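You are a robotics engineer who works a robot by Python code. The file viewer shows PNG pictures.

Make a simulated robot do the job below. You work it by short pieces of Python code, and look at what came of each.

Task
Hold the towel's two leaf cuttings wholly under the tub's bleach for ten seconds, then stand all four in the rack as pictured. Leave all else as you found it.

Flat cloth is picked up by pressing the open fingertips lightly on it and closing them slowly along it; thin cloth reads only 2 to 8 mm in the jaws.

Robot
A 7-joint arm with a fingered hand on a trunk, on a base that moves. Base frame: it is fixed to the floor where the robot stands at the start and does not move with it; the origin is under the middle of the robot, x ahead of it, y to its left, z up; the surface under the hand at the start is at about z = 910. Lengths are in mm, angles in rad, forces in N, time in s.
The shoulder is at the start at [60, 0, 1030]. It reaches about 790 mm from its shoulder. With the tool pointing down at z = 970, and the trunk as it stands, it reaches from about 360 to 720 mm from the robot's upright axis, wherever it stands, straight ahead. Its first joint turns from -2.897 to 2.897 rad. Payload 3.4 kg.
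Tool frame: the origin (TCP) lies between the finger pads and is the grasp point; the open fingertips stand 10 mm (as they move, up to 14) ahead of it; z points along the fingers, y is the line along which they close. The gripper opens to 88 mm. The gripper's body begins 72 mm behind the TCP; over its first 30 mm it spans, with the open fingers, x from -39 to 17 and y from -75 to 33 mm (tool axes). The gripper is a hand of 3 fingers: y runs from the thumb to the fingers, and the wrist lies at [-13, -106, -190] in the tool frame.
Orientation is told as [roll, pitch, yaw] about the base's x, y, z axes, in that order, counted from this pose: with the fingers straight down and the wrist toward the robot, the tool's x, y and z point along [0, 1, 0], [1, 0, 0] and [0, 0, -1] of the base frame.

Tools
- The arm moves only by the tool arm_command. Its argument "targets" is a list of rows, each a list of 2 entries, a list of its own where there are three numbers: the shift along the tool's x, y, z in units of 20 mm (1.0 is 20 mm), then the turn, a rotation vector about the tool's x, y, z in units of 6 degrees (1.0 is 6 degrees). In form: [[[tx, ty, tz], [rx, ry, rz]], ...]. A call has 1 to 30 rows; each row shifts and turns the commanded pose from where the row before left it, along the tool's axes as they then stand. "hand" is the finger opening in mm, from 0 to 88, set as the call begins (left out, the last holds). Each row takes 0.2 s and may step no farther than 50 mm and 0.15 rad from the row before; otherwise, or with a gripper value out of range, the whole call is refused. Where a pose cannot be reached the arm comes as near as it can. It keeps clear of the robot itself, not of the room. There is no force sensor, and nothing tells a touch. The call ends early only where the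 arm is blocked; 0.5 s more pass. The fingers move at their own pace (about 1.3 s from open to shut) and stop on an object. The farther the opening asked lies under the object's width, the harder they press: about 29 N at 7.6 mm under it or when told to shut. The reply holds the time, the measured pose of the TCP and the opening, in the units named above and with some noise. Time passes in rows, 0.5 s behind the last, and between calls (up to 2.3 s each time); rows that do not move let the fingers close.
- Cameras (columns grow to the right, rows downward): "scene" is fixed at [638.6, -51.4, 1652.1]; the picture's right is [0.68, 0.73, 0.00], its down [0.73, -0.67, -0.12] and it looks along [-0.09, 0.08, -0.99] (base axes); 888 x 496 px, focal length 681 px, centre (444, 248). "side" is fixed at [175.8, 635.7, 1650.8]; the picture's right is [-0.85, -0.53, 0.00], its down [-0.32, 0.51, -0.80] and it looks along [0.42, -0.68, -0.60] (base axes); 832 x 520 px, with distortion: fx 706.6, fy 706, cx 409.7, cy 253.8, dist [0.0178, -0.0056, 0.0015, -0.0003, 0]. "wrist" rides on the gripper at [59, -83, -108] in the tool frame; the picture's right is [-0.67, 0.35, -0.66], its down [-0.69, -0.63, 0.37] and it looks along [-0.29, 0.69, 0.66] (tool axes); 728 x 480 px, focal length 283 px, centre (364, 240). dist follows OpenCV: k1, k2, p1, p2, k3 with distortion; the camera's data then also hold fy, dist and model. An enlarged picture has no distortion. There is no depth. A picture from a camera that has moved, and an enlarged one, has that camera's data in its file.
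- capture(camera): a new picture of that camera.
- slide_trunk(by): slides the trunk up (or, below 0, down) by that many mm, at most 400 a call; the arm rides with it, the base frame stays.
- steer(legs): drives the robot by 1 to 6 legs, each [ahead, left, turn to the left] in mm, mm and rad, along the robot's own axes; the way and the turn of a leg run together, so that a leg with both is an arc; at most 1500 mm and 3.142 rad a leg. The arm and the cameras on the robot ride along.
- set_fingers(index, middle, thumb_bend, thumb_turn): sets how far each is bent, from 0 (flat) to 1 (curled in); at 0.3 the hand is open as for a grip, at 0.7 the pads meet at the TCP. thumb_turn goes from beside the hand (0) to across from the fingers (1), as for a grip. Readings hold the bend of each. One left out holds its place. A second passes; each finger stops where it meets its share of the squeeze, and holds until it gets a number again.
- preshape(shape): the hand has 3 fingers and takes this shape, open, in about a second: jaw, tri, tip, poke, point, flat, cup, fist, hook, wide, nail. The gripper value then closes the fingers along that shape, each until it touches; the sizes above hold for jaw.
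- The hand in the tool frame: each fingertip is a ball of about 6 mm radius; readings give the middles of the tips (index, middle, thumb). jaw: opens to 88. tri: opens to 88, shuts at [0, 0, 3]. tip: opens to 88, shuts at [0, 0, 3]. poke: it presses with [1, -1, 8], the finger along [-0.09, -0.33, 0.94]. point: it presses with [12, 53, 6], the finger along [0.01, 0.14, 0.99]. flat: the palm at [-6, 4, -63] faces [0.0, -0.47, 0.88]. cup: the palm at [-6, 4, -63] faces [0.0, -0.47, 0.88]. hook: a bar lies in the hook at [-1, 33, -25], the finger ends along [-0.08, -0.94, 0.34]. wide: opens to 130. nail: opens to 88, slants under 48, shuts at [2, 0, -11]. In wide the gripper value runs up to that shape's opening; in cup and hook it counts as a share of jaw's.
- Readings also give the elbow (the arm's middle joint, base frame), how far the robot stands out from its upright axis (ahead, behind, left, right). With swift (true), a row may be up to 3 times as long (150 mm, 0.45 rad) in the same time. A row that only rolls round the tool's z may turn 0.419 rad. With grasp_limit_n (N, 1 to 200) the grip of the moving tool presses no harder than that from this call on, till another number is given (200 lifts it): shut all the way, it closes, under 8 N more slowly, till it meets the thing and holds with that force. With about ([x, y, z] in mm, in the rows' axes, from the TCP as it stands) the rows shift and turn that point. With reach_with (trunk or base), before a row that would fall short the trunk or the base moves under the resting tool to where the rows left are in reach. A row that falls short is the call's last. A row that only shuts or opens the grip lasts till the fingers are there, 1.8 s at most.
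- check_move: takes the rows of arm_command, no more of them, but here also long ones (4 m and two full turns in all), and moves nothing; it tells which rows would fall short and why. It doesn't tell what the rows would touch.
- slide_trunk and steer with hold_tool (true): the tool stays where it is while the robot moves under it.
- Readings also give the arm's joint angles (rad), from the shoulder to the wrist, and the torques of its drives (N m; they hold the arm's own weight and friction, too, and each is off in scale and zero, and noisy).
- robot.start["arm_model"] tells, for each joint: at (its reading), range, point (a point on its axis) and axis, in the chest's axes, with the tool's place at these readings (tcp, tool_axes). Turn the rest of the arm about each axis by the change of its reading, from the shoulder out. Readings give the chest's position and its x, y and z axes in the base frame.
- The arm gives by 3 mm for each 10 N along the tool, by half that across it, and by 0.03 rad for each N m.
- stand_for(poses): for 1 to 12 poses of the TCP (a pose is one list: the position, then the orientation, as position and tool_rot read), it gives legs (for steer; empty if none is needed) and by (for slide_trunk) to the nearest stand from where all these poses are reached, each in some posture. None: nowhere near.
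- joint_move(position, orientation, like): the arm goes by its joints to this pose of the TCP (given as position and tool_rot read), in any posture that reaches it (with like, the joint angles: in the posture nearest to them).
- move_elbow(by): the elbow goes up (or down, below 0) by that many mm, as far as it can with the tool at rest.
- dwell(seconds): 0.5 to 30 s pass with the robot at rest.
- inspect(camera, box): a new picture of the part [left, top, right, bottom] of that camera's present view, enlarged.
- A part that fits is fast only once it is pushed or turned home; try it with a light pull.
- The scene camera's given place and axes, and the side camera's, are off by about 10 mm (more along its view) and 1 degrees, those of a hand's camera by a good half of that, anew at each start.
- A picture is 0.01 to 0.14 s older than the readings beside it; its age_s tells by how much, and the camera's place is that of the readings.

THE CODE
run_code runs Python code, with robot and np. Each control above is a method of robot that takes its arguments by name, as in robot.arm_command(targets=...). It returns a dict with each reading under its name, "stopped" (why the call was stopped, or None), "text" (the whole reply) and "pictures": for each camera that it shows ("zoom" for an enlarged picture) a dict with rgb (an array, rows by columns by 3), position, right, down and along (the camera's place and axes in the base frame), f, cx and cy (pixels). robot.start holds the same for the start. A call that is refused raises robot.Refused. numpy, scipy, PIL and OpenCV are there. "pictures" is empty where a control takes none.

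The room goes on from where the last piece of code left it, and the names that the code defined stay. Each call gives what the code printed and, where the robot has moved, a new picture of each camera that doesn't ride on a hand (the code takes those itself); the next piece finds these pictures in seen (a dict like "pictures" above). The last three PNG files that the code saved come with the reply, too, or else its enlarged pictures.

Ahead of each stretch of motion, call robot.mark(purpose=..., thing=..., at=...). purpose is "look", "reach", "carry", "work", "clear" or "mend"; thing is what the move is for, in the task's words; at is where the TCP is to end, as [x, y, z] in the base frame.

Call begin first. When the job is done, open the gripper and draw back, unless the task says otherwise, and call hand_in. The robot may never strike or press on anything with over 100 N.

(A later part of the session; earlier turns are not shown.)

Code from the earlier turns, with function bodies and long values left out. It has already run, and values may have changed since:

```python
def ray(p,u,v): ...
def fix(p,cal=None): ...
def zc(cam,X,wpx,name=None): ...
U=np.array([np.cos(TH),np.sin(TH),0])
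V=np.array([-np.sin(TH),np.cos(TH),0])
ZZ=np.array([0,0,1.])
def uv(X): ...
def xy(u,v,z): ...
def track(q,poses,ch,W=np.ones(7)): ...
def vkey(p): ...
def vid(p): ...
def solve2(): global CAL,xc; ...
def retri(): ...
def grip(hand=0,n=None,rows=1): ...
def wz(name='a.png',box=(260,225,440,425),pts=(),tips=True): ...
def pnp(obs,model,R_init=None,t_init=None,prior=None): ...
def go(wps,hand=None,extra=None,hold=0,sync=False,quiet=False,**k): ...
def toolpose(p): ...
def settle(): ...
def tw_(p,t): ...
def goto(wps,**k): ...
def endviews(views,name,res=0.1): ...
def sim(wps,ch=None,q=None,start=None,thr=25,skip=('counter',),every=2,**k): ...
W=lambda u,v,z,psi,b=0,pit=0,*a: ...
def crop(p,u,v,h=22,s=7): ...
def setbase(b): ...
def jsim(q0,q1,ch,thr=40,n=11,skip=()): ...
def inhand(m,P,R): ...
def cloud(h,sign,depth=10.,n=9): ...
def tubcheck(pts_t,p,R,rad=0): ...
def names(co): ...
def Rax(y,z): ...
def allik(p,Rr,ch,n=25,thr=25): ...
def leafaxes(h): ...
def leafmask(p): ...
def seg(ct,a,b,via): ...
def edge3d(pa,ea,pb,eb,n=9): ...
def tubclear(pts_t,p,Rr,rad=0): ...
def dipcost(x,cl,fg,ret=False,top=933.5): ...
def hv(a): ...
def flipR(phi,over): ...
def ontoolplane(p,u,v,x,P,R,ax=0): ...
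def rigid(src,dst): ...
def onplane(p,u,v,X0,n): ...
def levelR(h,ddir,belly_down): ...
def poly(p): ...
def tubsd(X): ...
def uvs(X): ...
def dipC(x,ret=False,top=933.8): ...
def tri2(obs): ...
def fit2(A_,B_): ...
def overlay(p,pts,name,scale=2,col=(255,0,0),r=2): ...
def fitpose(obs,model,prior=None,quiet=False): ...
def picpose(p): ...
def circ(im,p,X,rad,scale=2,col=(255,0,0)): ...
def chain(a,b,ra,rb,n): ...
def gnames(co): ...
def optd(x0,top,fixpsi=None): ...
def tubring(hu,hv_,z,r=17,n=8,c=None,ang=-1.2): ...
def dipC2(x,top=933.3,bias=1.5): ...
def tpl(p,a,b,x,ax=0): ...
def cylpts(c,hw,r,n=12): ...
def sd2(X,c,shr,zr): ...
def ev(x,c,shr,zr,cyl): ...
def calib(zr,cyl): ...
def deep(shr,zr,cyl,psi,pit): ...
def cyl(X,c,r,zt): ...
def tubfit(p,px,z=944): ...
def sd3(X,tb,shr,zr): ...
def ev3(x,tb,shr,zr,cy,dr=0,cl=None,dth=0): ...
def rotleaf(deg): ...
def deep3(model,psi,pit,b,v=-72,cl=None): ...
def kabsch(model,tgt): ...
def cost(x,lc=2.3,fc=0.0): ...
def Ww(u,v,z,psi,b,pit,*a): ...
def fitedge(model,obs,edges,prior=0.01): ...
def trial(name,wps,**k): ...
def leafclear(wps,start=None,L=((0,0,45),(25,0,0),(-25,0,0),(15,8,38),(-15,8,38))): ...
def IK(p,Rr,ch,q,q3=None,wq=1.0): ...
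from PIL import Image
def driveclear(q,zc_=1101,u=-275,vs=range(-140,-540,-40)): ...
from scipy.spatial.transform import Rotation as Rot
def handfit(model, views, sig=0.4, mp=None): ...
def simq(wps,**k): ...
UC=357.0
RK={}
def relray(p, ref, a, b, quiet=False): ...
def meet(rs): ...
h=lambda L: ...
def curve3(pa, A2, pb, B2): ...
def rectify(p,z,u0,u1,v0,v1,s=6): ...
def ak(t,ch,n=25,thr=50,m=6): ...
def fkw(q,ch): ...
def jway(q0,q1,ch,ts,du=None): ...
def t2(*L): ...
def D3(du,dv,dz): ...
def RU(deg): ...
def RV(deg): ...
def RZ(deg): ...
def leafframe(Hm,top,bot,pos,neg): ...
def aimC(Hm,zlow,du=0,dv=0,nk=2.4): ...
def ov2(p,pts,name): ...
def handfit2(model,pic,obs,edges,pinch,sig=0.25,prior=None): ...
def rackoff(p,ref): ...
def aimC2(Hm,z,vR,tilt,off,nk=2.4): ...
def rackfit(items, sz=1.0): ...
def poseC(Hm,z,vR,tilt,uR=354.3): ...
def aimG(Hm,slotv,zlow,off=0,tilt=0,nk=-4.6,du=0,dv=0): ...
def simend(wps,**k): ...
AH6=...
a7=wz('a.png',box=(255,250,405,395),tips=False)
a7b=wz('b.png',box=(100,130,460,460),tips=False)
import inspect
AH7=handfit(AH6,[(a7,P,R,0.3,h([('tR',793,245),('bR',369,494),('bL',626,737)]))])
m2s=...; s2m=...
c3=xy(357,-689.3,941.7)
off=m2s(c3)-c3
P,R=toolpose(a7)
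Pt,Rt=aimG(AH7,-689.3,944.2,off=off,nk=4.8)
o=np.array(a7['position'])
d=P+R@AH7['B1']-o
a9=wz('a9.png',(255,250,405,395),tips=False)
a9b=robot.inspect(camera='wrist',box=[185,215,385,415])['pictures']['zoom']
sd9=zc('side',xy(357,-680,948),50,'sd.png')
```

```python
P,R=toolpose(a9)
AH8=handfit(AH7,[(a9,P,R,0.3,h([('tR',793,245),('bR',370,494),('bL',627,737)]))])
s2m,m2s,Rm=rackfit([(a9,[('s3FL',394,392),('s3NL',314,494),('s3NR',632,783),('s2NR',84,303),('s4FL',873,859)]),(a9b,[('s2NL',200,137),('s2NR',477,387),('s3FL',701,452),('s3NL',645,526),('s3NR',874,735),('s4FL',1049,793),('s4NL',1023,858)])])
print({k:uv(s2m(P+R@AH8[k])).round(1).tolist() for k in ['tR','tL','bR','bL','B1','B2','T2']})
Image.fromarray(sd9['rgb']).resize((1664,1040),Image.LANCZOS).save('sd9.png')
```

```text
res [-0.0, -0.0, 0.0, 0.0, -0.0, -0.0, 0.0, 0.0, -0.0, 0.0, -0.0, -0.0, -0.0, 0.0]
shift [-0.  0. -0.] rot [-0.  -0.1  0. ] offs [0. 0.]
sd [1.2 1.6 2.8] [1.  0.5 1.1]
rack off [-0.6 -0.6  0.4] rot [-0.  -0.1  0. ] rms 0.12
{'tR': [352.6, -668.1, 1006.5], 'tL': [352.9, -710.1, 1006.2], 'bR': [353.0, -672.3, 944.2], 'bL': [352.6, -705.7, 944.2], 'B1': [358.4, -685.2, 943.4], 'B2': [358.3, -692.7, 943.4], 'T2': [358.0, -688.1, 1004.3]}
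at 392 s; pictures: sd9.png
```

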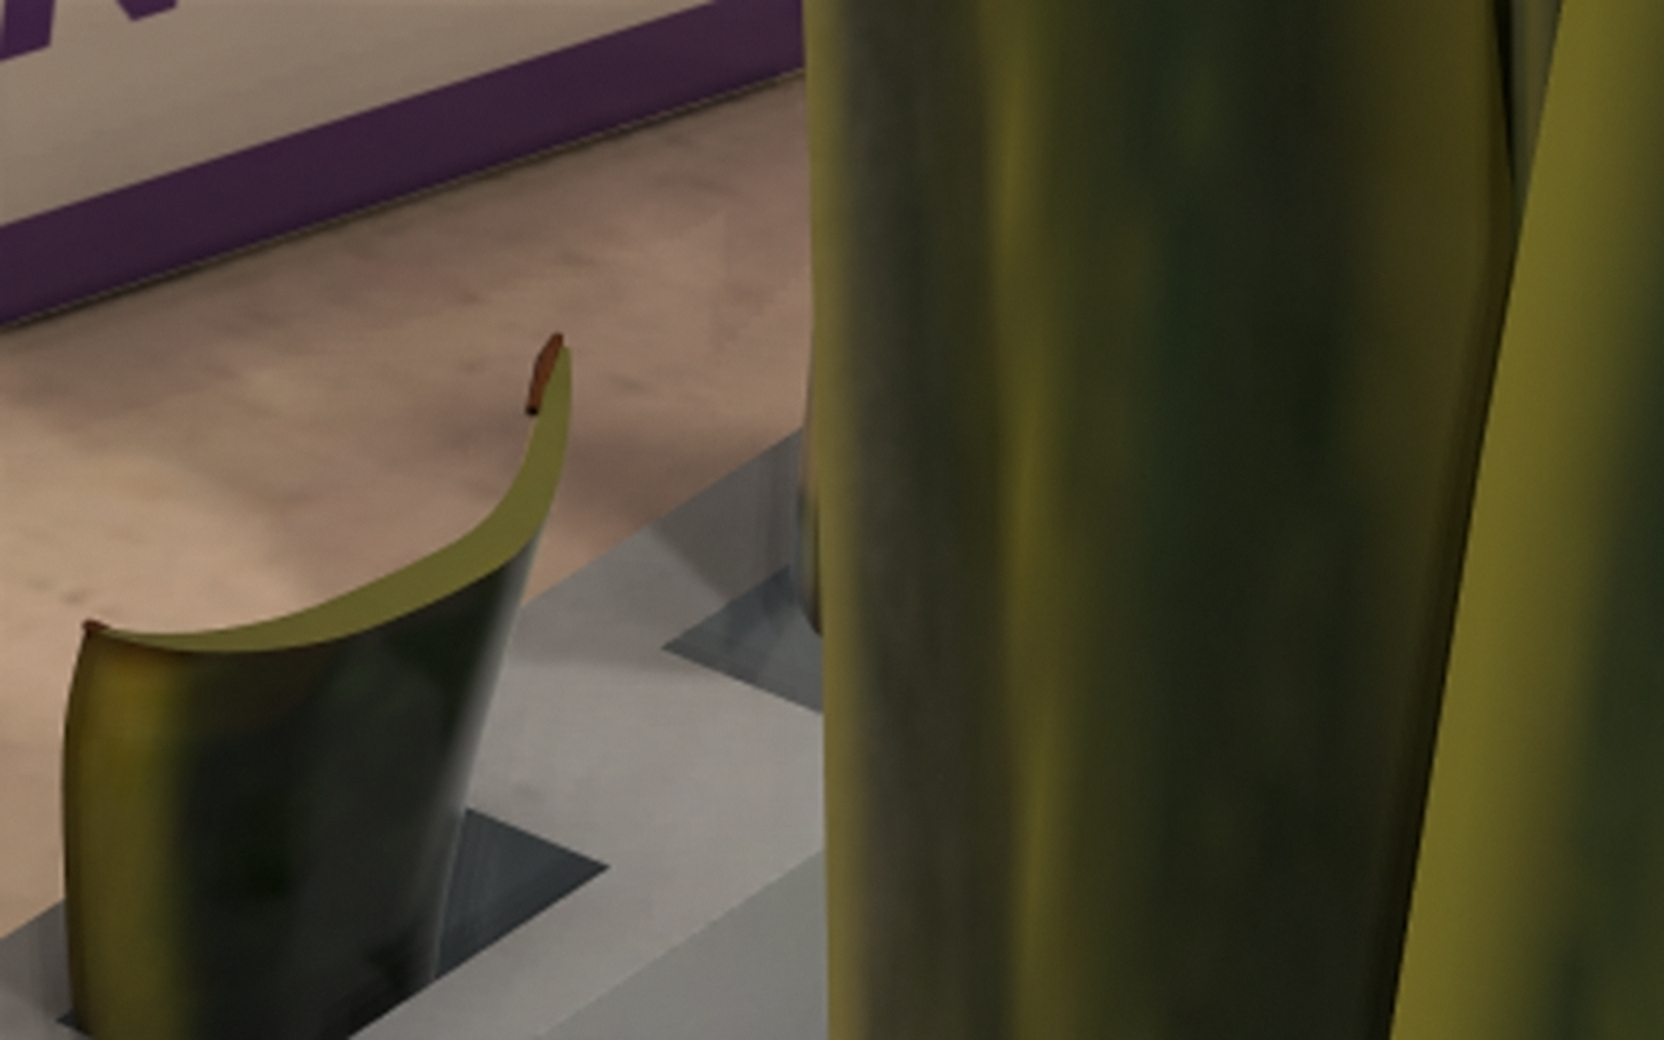

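```python
def rr(p,a,b):
    o,d=ray(fix(p),a/2,b/2);return o,d/np.linalg.norm(d)
refs=[('s3FL',663,648),('s2NR',609,866),('s2FL',56,1021)]
offs=[]
for k,a,b in refs:
    o,d=rr(sd9,a,b);X=o+d*(RK[k][2]-o[2])/d[2];offs.append(X-RK[k]);print(k,uv(X).round(1),uv(RK[k]).round(1))
of=offs[0]
for a,b in [(803,600),(810,622),(821,635)]:
    o,d=rr(sd9,a,b)
    print((a,b),[uv(o+d*(z-o[2])/d[2]-of).round(1).tolist() for z in (941.7,943.5,945.5)])
print(np.round([d@U,d@V,d[2]],3))
print({k:uv(s2m(P+R@AH8[k])).round(1).tolist() for k in ['bR','B0','B1','B2','B3','bL']})
```

```text
s3FL [ 361.6 -668.3  941.7] [ 362.8 -669.2  941.7]
s2NR [ 348.3 -642.6  941.7] [ 349.8 -643.1  941.7]
s2FL [ 362.9 -602.7  941.7] [ 364.2 -603.4  941.7]
(803, 600) [[359.7, -680.6, 941.7], [358.1, -677.8, 943.5], [356.2, -674.7, 945.5]]
(810, 622) [[357.8, -678.5, 941.7], [356.1, -675.7, 943.5], [354.3, -672.6, 945.5]]
(821, 635) [[356.3, -677.6, 941.7], [354.6, -674.8, 943.5], [352.8, -671.7, 945.5]]
[ 0.4 -0.8 -0.5]
{'bR': [353.0, -672.3, 944.2], 'B0': [356.6, -677.7, 943.9], 'B1': [358.4, -685.2, 943.4], 'B2': [358.3, -692.7, 943.4], 'B3': [356.2, -699.2, 943.9], 'bL': [352.6, -705.7, 944.2]}
at 392 s; pictures: none, as the robot has not moved
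```

```python
P,R=settle()
Pt=P+D3(-0.1,-0.4,-10)
robot.mark(purpose='carry',thing='oblong leaf cutting',at=[float(x) for x in P+D3(0.2,-0.4,-25)])
r=goto([(Pt,R,3)])
a10=wz('a10.png',(255,250,405,395),tips=False)
```

```text
t 393.0 stopped None gap 1.5 q [0.251, 0.621, 0.087, 1.473, 0.339, 0.353, -0.545] 
 uv [ 358.6 -688.6  988.3] err [-1.9 -1.   0.8] rot err [-0.2 -0.2 -0.1] elbow [ -43. -659. 1293.] 
 tips [[363.9, -682.1, 986.2], [364.3, -698.2, 985.4], [352.1, -688.9, 985.5]] tq [0.2, -11.28, 0.53, -4.76, 0.13, -0.51, -0.04]
at 393 s; pictures: scene, side, a10.png
```

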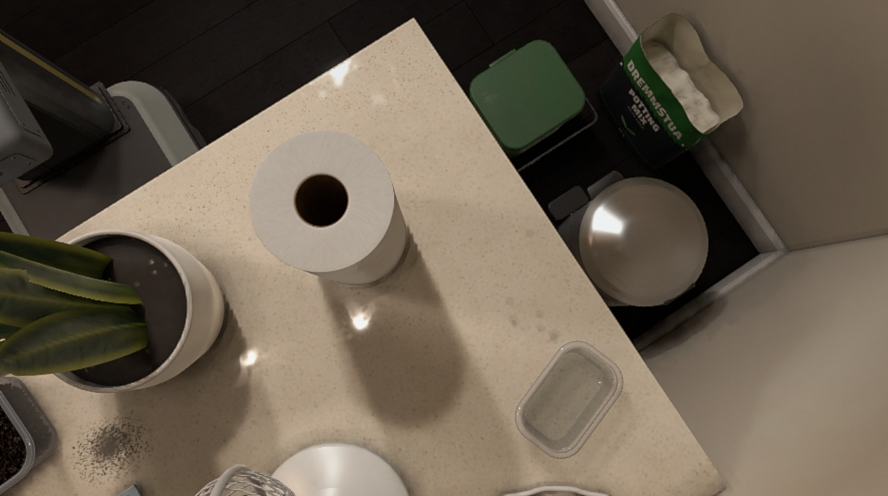

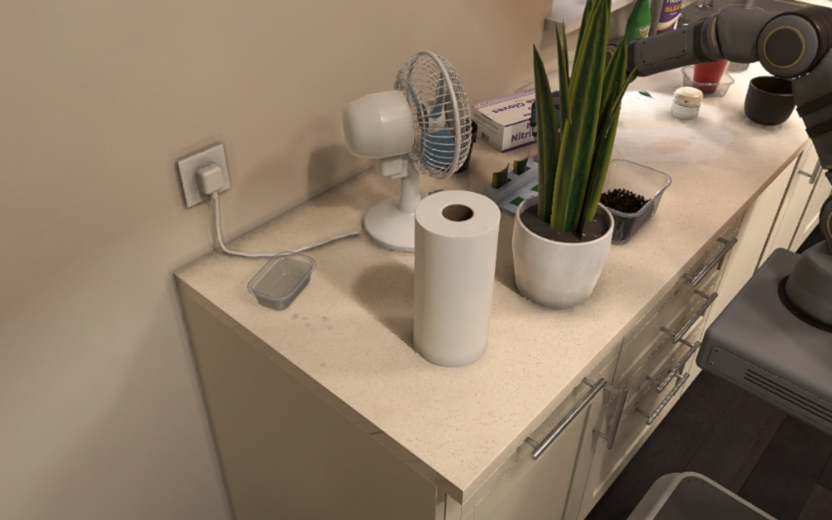

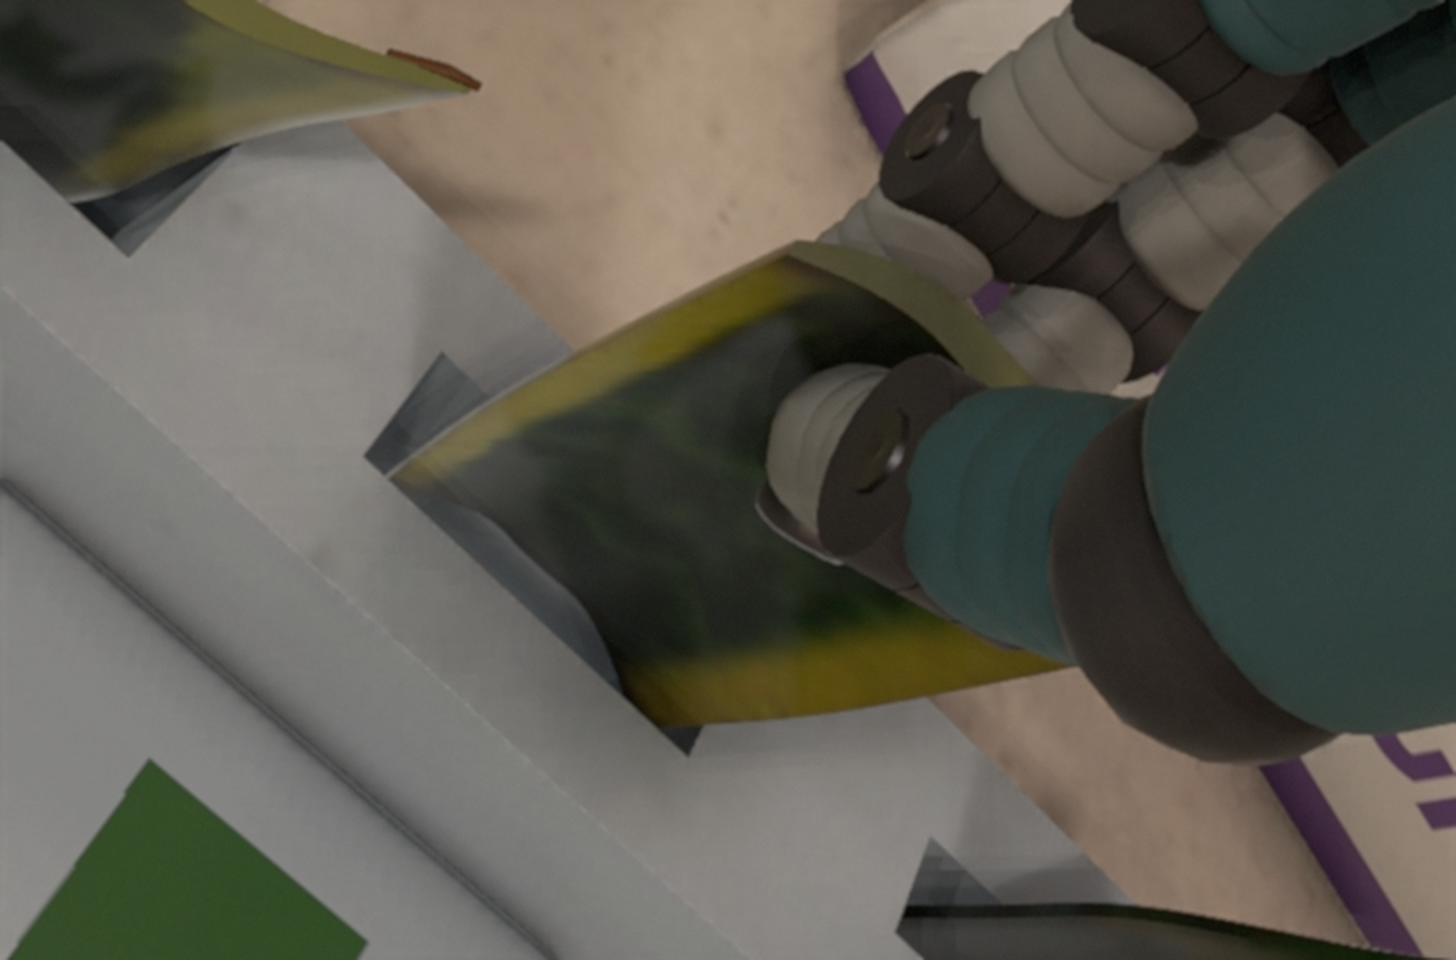

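```python
P,R=toolpose(a10)
s2m,m2s,Rm=rackfit([(a10,[('s3FL',442,352),('s3NL',364,457),('s3NR',689,755),('s2NR',129,257),('s4FL',931,837),('s4NL',896,930)])])
print('TCP in rack frame',uv(s2m(P)))
print('rigid',{k:uv(s2m(P+R@AH8[k])).round(1).tolist() for k in ['tR','tL','bR','bL','B1','B2','T2']})
Rk=['tR','R0','R1','R2','R3','bR'];Lk=['tL','L0','L1','L2','L3','bL'];Bk=['bR','B0','B1','B2','B3','bL']
AH9=handfit2(AH8,a10,[('tR',786,254)],[(Rk,400,468),(Rk,570,358),(Lk,680,726),(Lk,930,697),(Lk,1060,667),(Bk,480,515),(Bk,570,595),(Bk,612,670)],None)
print('fit',{k:uv(s2m(P+R@AH9[k])).round(1).tolist() for k in ['tR','tL','bR','bL','B1','B2','T2']})
print(r['fingertips'],r['bend'])
```

```text
rack off [-1.9 -1.1  0.5] rot [ 0.1 -0.1  0.1] rms 0.14
TCP in rack frame [ 360.6 -687.5  987.8]
rigid {'tR': [351.9, -668.8, 997.1], 'tL': [352.0, -710.9, 997.0], 'bR': [352.6, -673.3, 934.8], 'bL': [352.0, -706.8, 935.0], 'B1': [357.9, -686.2, 934.1], 'B2': [357.8, -693.7, 934.1], 'T2': [357.2, -688.8, 995.0]}
res [0.0, -0.0, 0.0, -0.3, 0.2, 0.3, 0.3, -0.5, 0.2, 0.1, 0.0, -0.1, 0.1, 0.1, -0.1, -0.0, 0.0] 
shift [-0.6  0.7  1.1] rot [-1.6 -0.4  0.1] sd [1.7 1.9 3.8] [0.5 0.4 2.1]
fit {'tR': [351.9, -669.2, 996.0], 'tL': [352.0, -711.3, 996.0], 'bR': [354.4, -674.0, 933.7], 'bL': [353.7, -707.4, 934.0], 'B1': [359.8, -686.9, 933.2], 'B2': [359.6, -694.4, 933.3], 'T2': [357.3, -689.2, 994.1]}
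[[6.2, 5.4, 2.5], [-9.8, 4.8, 3.5], [0.2, -6.8, 2.2]] [0.7, 0.71, 0.68, 1.0]
at 393 s; pictures: none, as the robot has not moved
```

```python
P,R=settle()
Pt=P+D3(1.0,0.4,-15.5)
robot.mark(purpose='carry',thing='oblong leaf cutting',at=[float(x) for x in Pt])
r=goto([(Pt,R,4)])
a11=wz('a11.png',(255,250,405,395),tips=False)
print(r['fingertips'])
```

```text
t 394.4 stopped None gap 1.5 q [0.264, 0.649, 0.106, 1.485, 0.346, 0.312, -0.564] 
 uv [ 359.3 -687.5  971.9] err [-0.4  0.7 -0.9] rot err [0.  0.1 0.1] elbow [ -43. -662. 1293.] 
 tips [[364.5, -681.0, 969.8], [364.9, -697.1, 969.0], [352.7, -687.8, 969.2]] tq [-0.27, -11.21, 0.23, -5.14, 0.07, -0.39, 0.05]
[[6.2, 5.4, 2.5], [-9.8, 4.8, 3.5], [0.2, -6.8, 2.2]]
at 394 s; pictures: scene, side, a11.png
```

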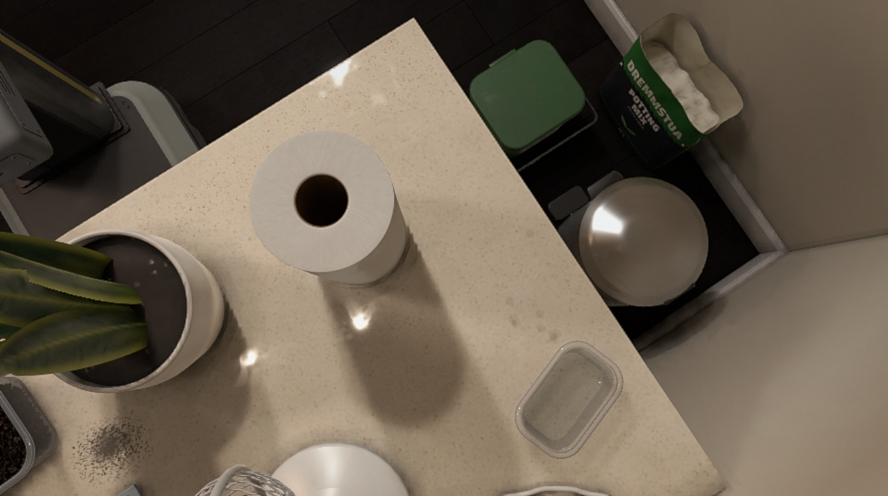

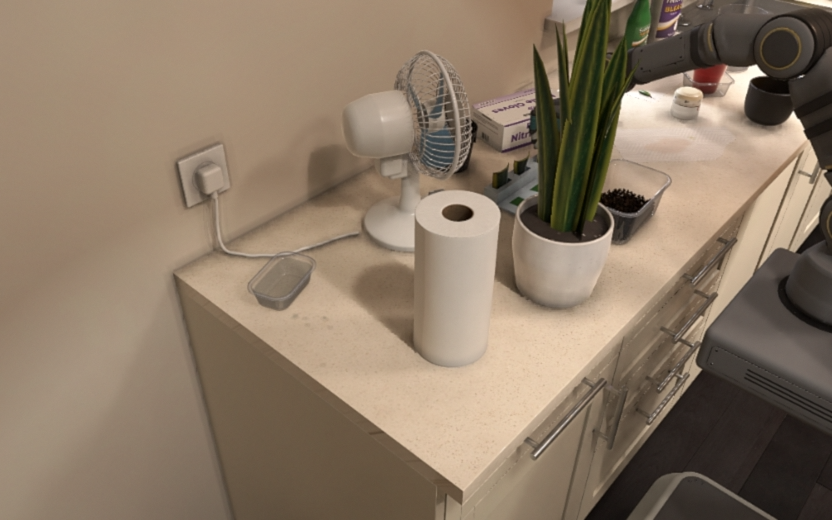

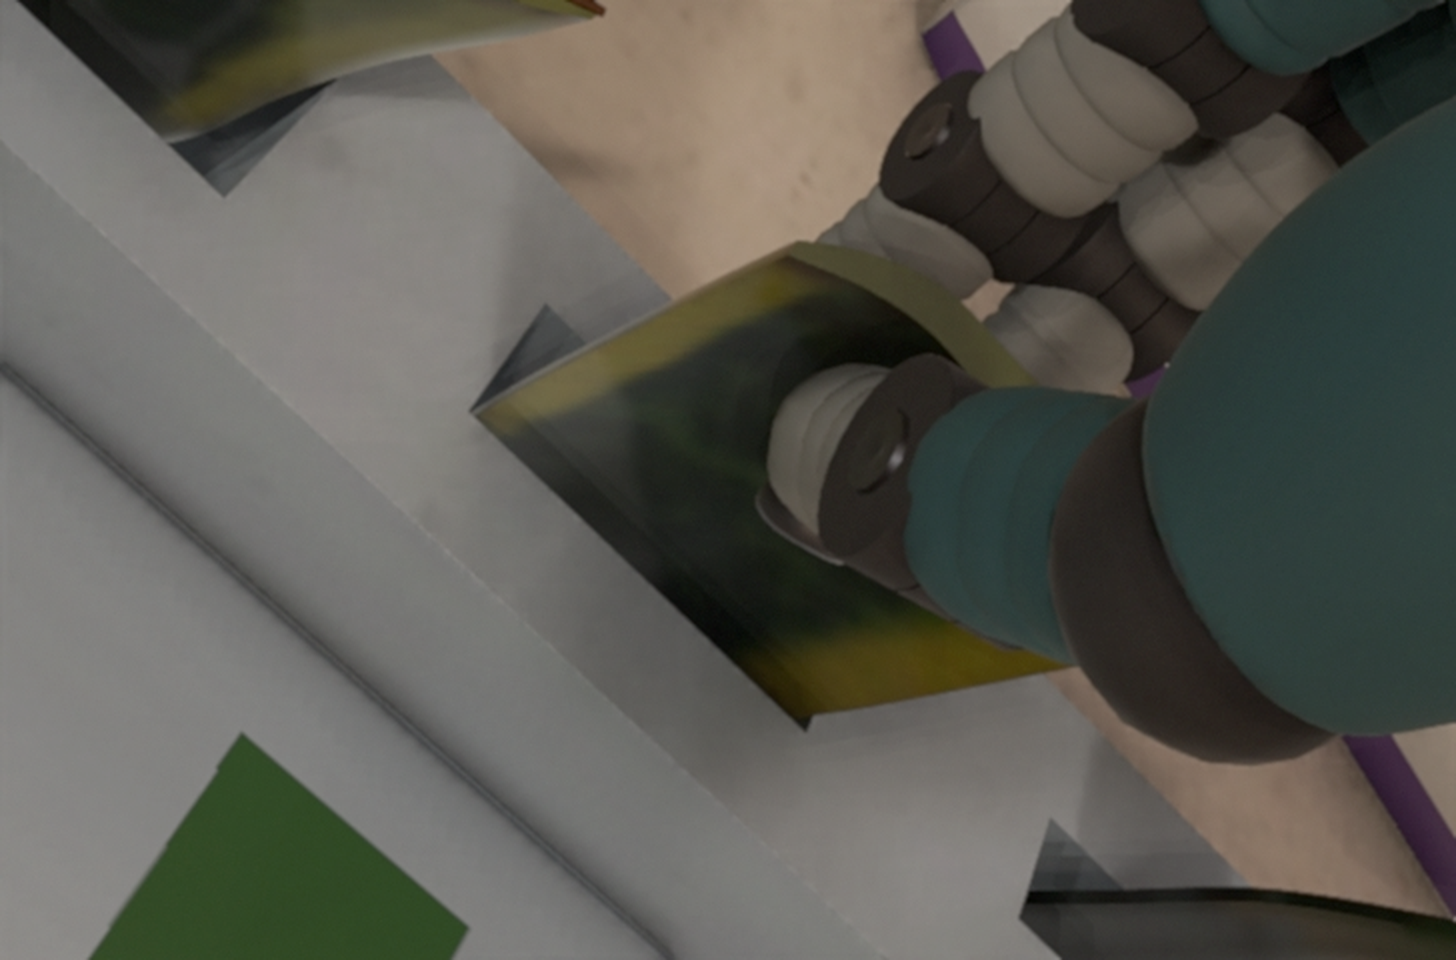

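```python
P,R=settle()
wps=[(P+D3(0,0,36),R,14),W(290,-688,1058,0,0,4)]
try:
    print(leafclear(wps+[W(200,-680,1075,0,0,4)]))
except Exception as e: print('lc',e)
robot.mark(purpose='clear',thing='oblong leaf cutting',at=[float(x) for x in wps[-1][0]])
r=grip(20,None,1)
a12=wz('a12.png',(255,250,405,395),tips=False)
```

```text
{'counter': (24, 0), 'rack': (-5, 0), 'gloves': (34, 1)}
t 395.7 pos [619.5, -577.5, 972.8] rot [-0.013, -0.088, -0.119] gap 20.1 stopped None 
 q [0.264, 0.649, 0.105, 1.484, 0.346, 0.314, -0.564] elbow [229.8, -482.8, 1288.0] base [5.5, -393.0, -0.186] trunk [-575.0, 15.0]
[[5.2, 15.9, 2.2], [-10.5, 16.3, 2.7], [0.8, -16.4, 2.2]] [0.61, 0.61, 0.61, 1.0] [array([ 374.6, -681.5,  971.9]), array([ 376. , -697.2,  971.7]), array([ 342.8, -687.9,  969.2])]
at 396 s; pictures: scene, side, a12.png
```

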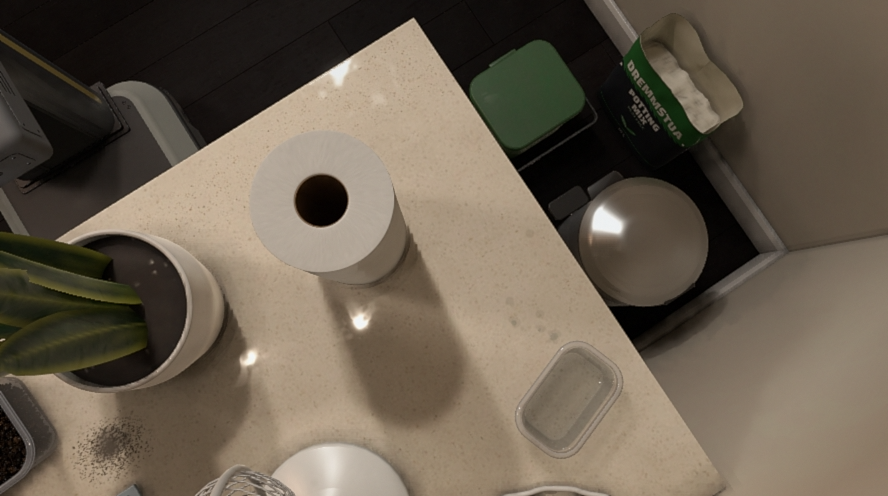

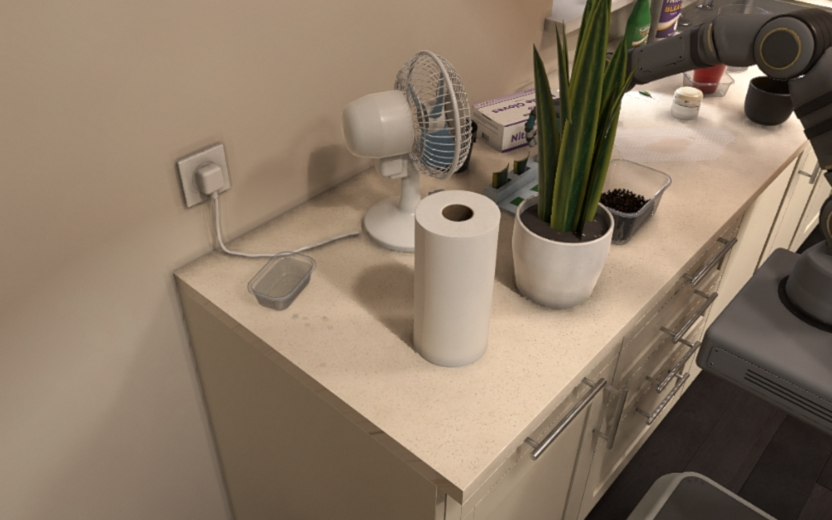

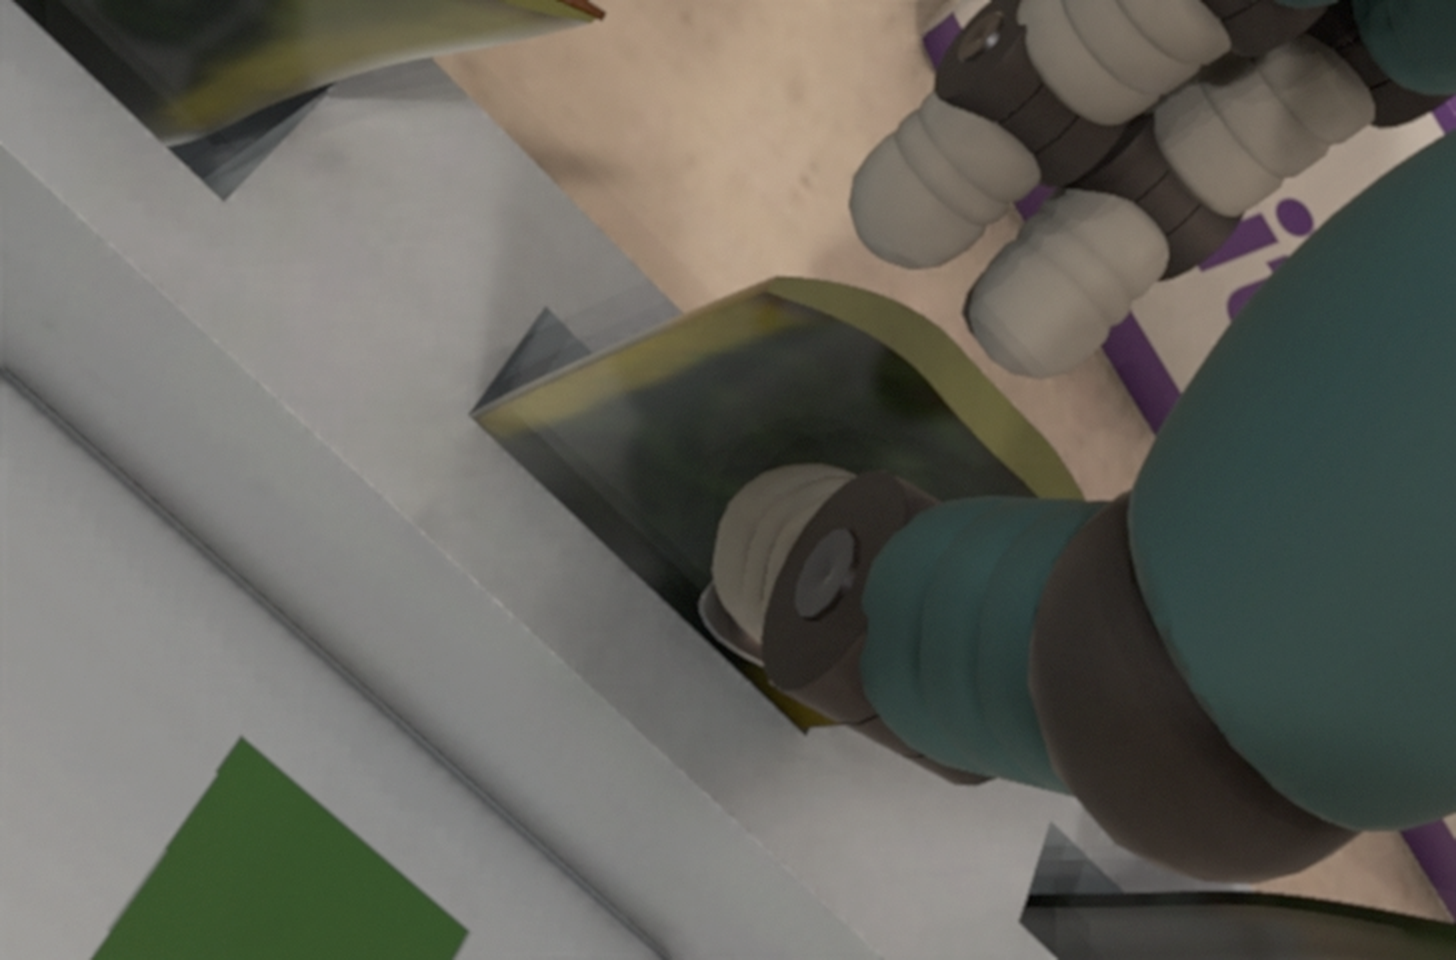

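```python
P,R=settle()
wps=[(P+D3(0,0,38),R,16),W(290,-686,1058,0,0,4),W(200,-678,1078,0,0,2)]
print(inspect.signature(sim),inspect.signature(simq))
print(sim(wps))
```

```text
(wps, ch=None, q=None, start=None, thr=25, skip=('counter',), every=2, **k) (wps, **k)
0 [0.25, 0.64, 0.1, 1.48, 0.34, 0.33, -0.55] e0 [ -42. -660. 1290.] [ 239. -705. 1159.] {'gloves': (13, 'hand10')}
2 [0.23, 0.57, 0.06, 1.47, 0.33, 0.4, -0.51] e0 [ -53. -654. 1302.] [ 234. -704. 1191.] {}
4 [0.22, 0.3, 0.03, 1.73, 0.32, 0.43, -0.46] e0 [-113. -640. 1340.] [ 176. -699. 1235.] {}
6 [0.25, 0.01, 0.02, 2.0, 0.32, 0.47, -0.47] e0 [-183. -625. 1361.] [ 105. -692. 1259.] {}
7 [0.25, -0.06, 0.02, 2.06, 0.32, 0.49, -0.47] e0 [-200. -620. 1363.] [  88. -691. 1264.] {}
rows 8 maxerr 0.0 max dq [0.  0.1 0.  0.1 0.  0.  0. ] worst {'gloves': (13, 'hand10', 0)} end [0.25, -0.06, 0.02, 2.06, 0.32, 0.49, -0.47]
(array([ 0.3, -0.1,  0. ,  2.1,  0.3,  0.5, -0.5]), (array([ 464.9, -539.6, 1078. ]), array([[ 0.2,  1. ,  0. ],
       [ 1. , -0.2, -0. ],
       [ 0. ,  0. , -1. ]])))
at 396 s; pictures: none, as the robot has not moved
```

```python
robot.mark(purpose='clear',thing='oblong leaf cutting',at=[float(x) for x in wps[-1][0]])
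r=goto(wps[:2],hand=24)
f1=wz('f1.png',(150,120,450,380),tips=False)
r=goto(wps[2:],hand=88)
f2=robot.capture(camera='wrist')['pictures']['wrist']
Image.fromarray(f2['rgb']).resize((1456,960),Image.LANCZOS).save('f2.png')
```

```text
t 397.4 stopped None gap 24.5 q [0.229, 0.271, 0.031, 1.749, 0.311, 0.433, -0.443] 
 uv [ 290.2 -683.9 1059.2] err [0.2 2.1 1.2] rot err [ 0.1 -0.3  0.1] elbow [-121. -641. 1344.] 
 tips [[308.4, -679.7, 1057.8], [308.3, -693.1, 1058.2], [271.6, -683.8, 1054.9]] tq [-0.31, -9.35, -0.28, -4.84, 0.03, -0.38, 0.02]
t 398.8 stopped None gap 82.5 q [0.258, -0.058, 0.019, 2.063, 0.326, 0.496, -0.482] 
 uv [ 198.6 -678.6 1077.5] err [-1.4 -0.6 -0.5] rot err [0.  0.2 0. ] elbow [-200. -619. 1361.] 
 tips [[245.9, -673.6, 1076.4], [248.7, -687.5, 1075.9], [148.9, -678.7, 1075.5]] tq [0.51, -5.35, -0.24, -5.19, 0.08, -0.35, -0.04]
at 399 s; pictures: scene, side, f1.png, f2.png
```

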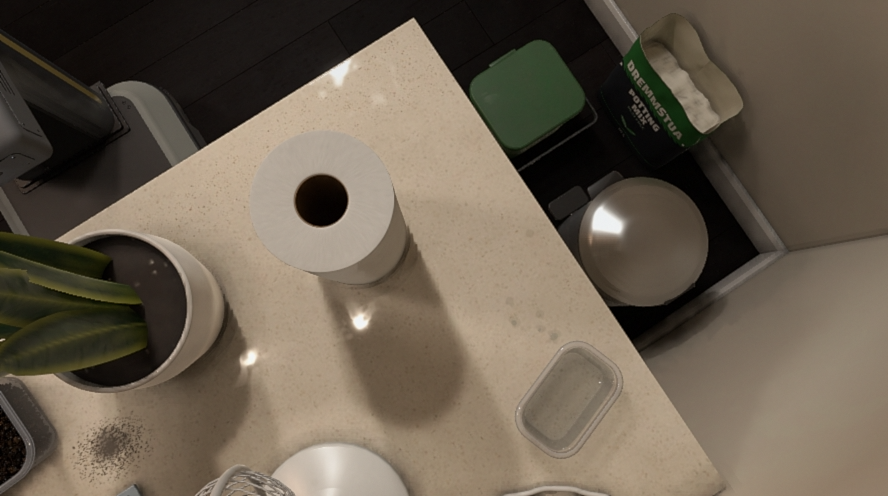

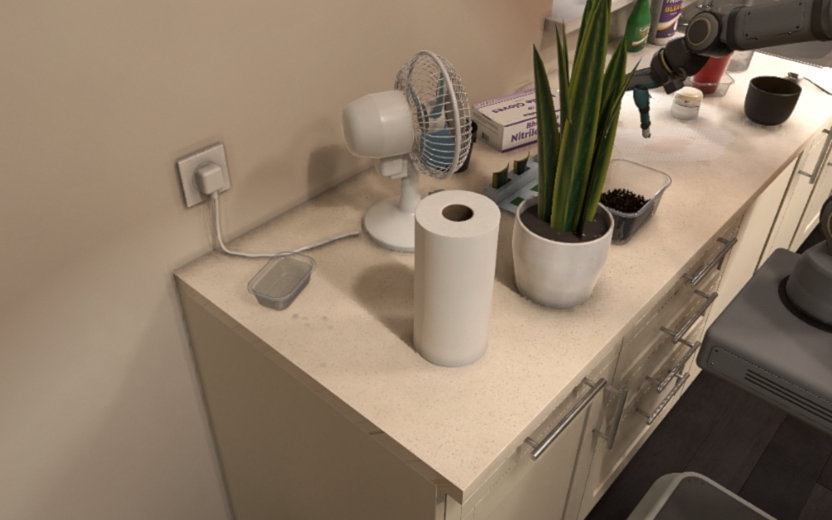

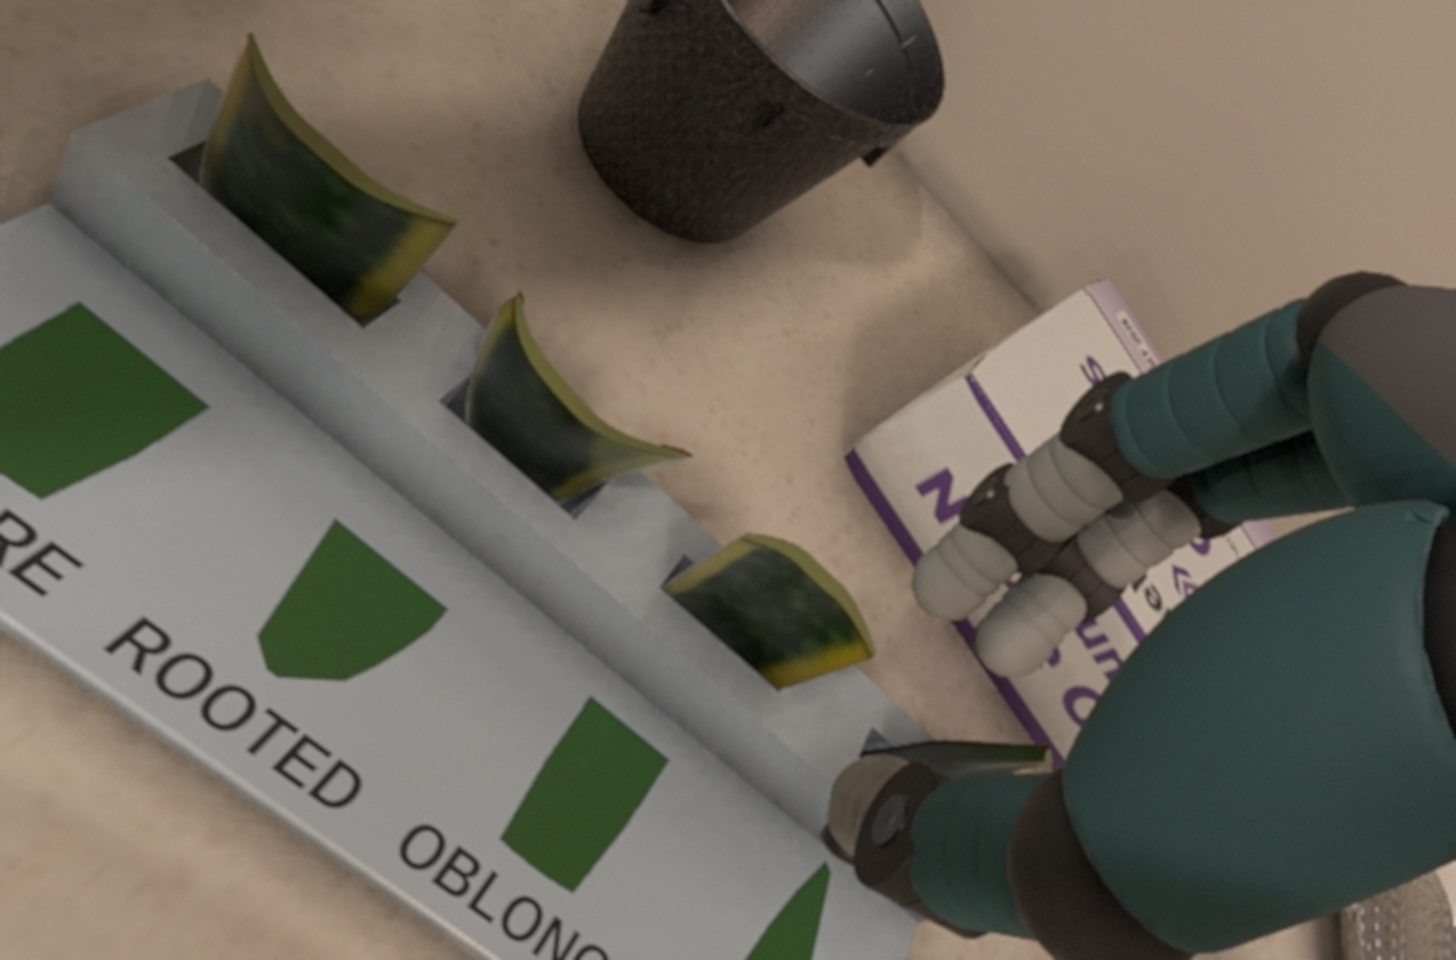

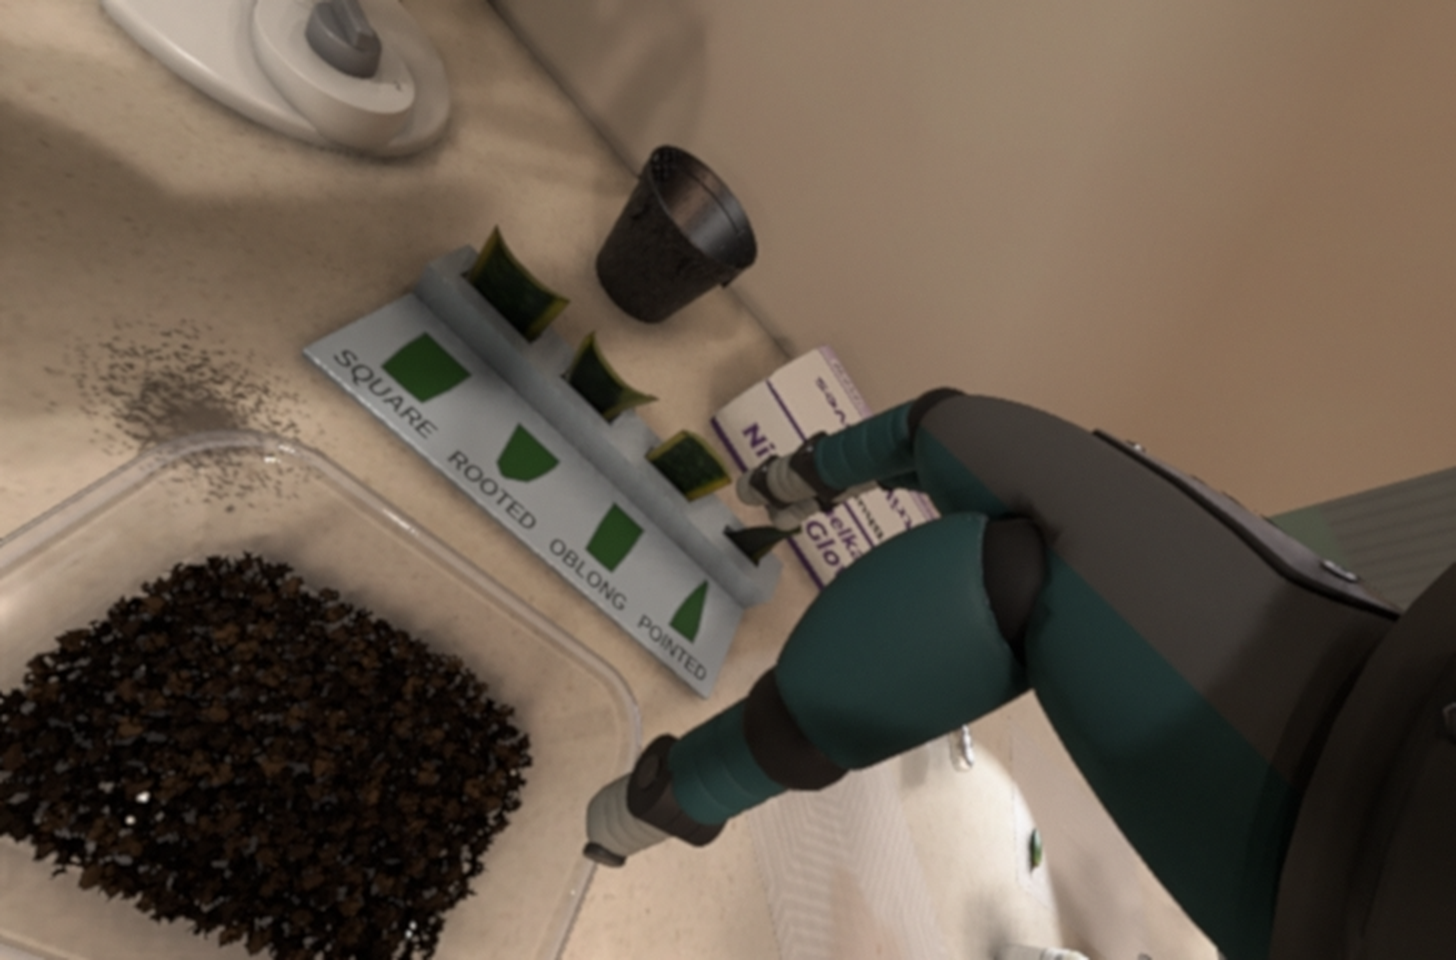

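```python
z=robot.inspect(camera='wrist',box=[200,90,440,330])['pictures']['zoom']
Image.fromarray(z['rgb']).resize((1456,960),Image.LANCZOS).save('g1.png')
z=robot.inspect(camera='side',box=[590,60,750,160])['pictures']['zoom']
Image.fromarray(z['rgb']).resize((1664,1040),Image.LANCZOS).save('g2.png')
z=robot.inspect(camera='wrist',box=[440,360,600,470])['pictures']['zoom']
Image.fromarray(z['rgb']).resize((1456,960),Image.LANCZOS).save('g3.png')
```

```text
at 399 s; pictures: g1.png, g2.png, g3.png
```

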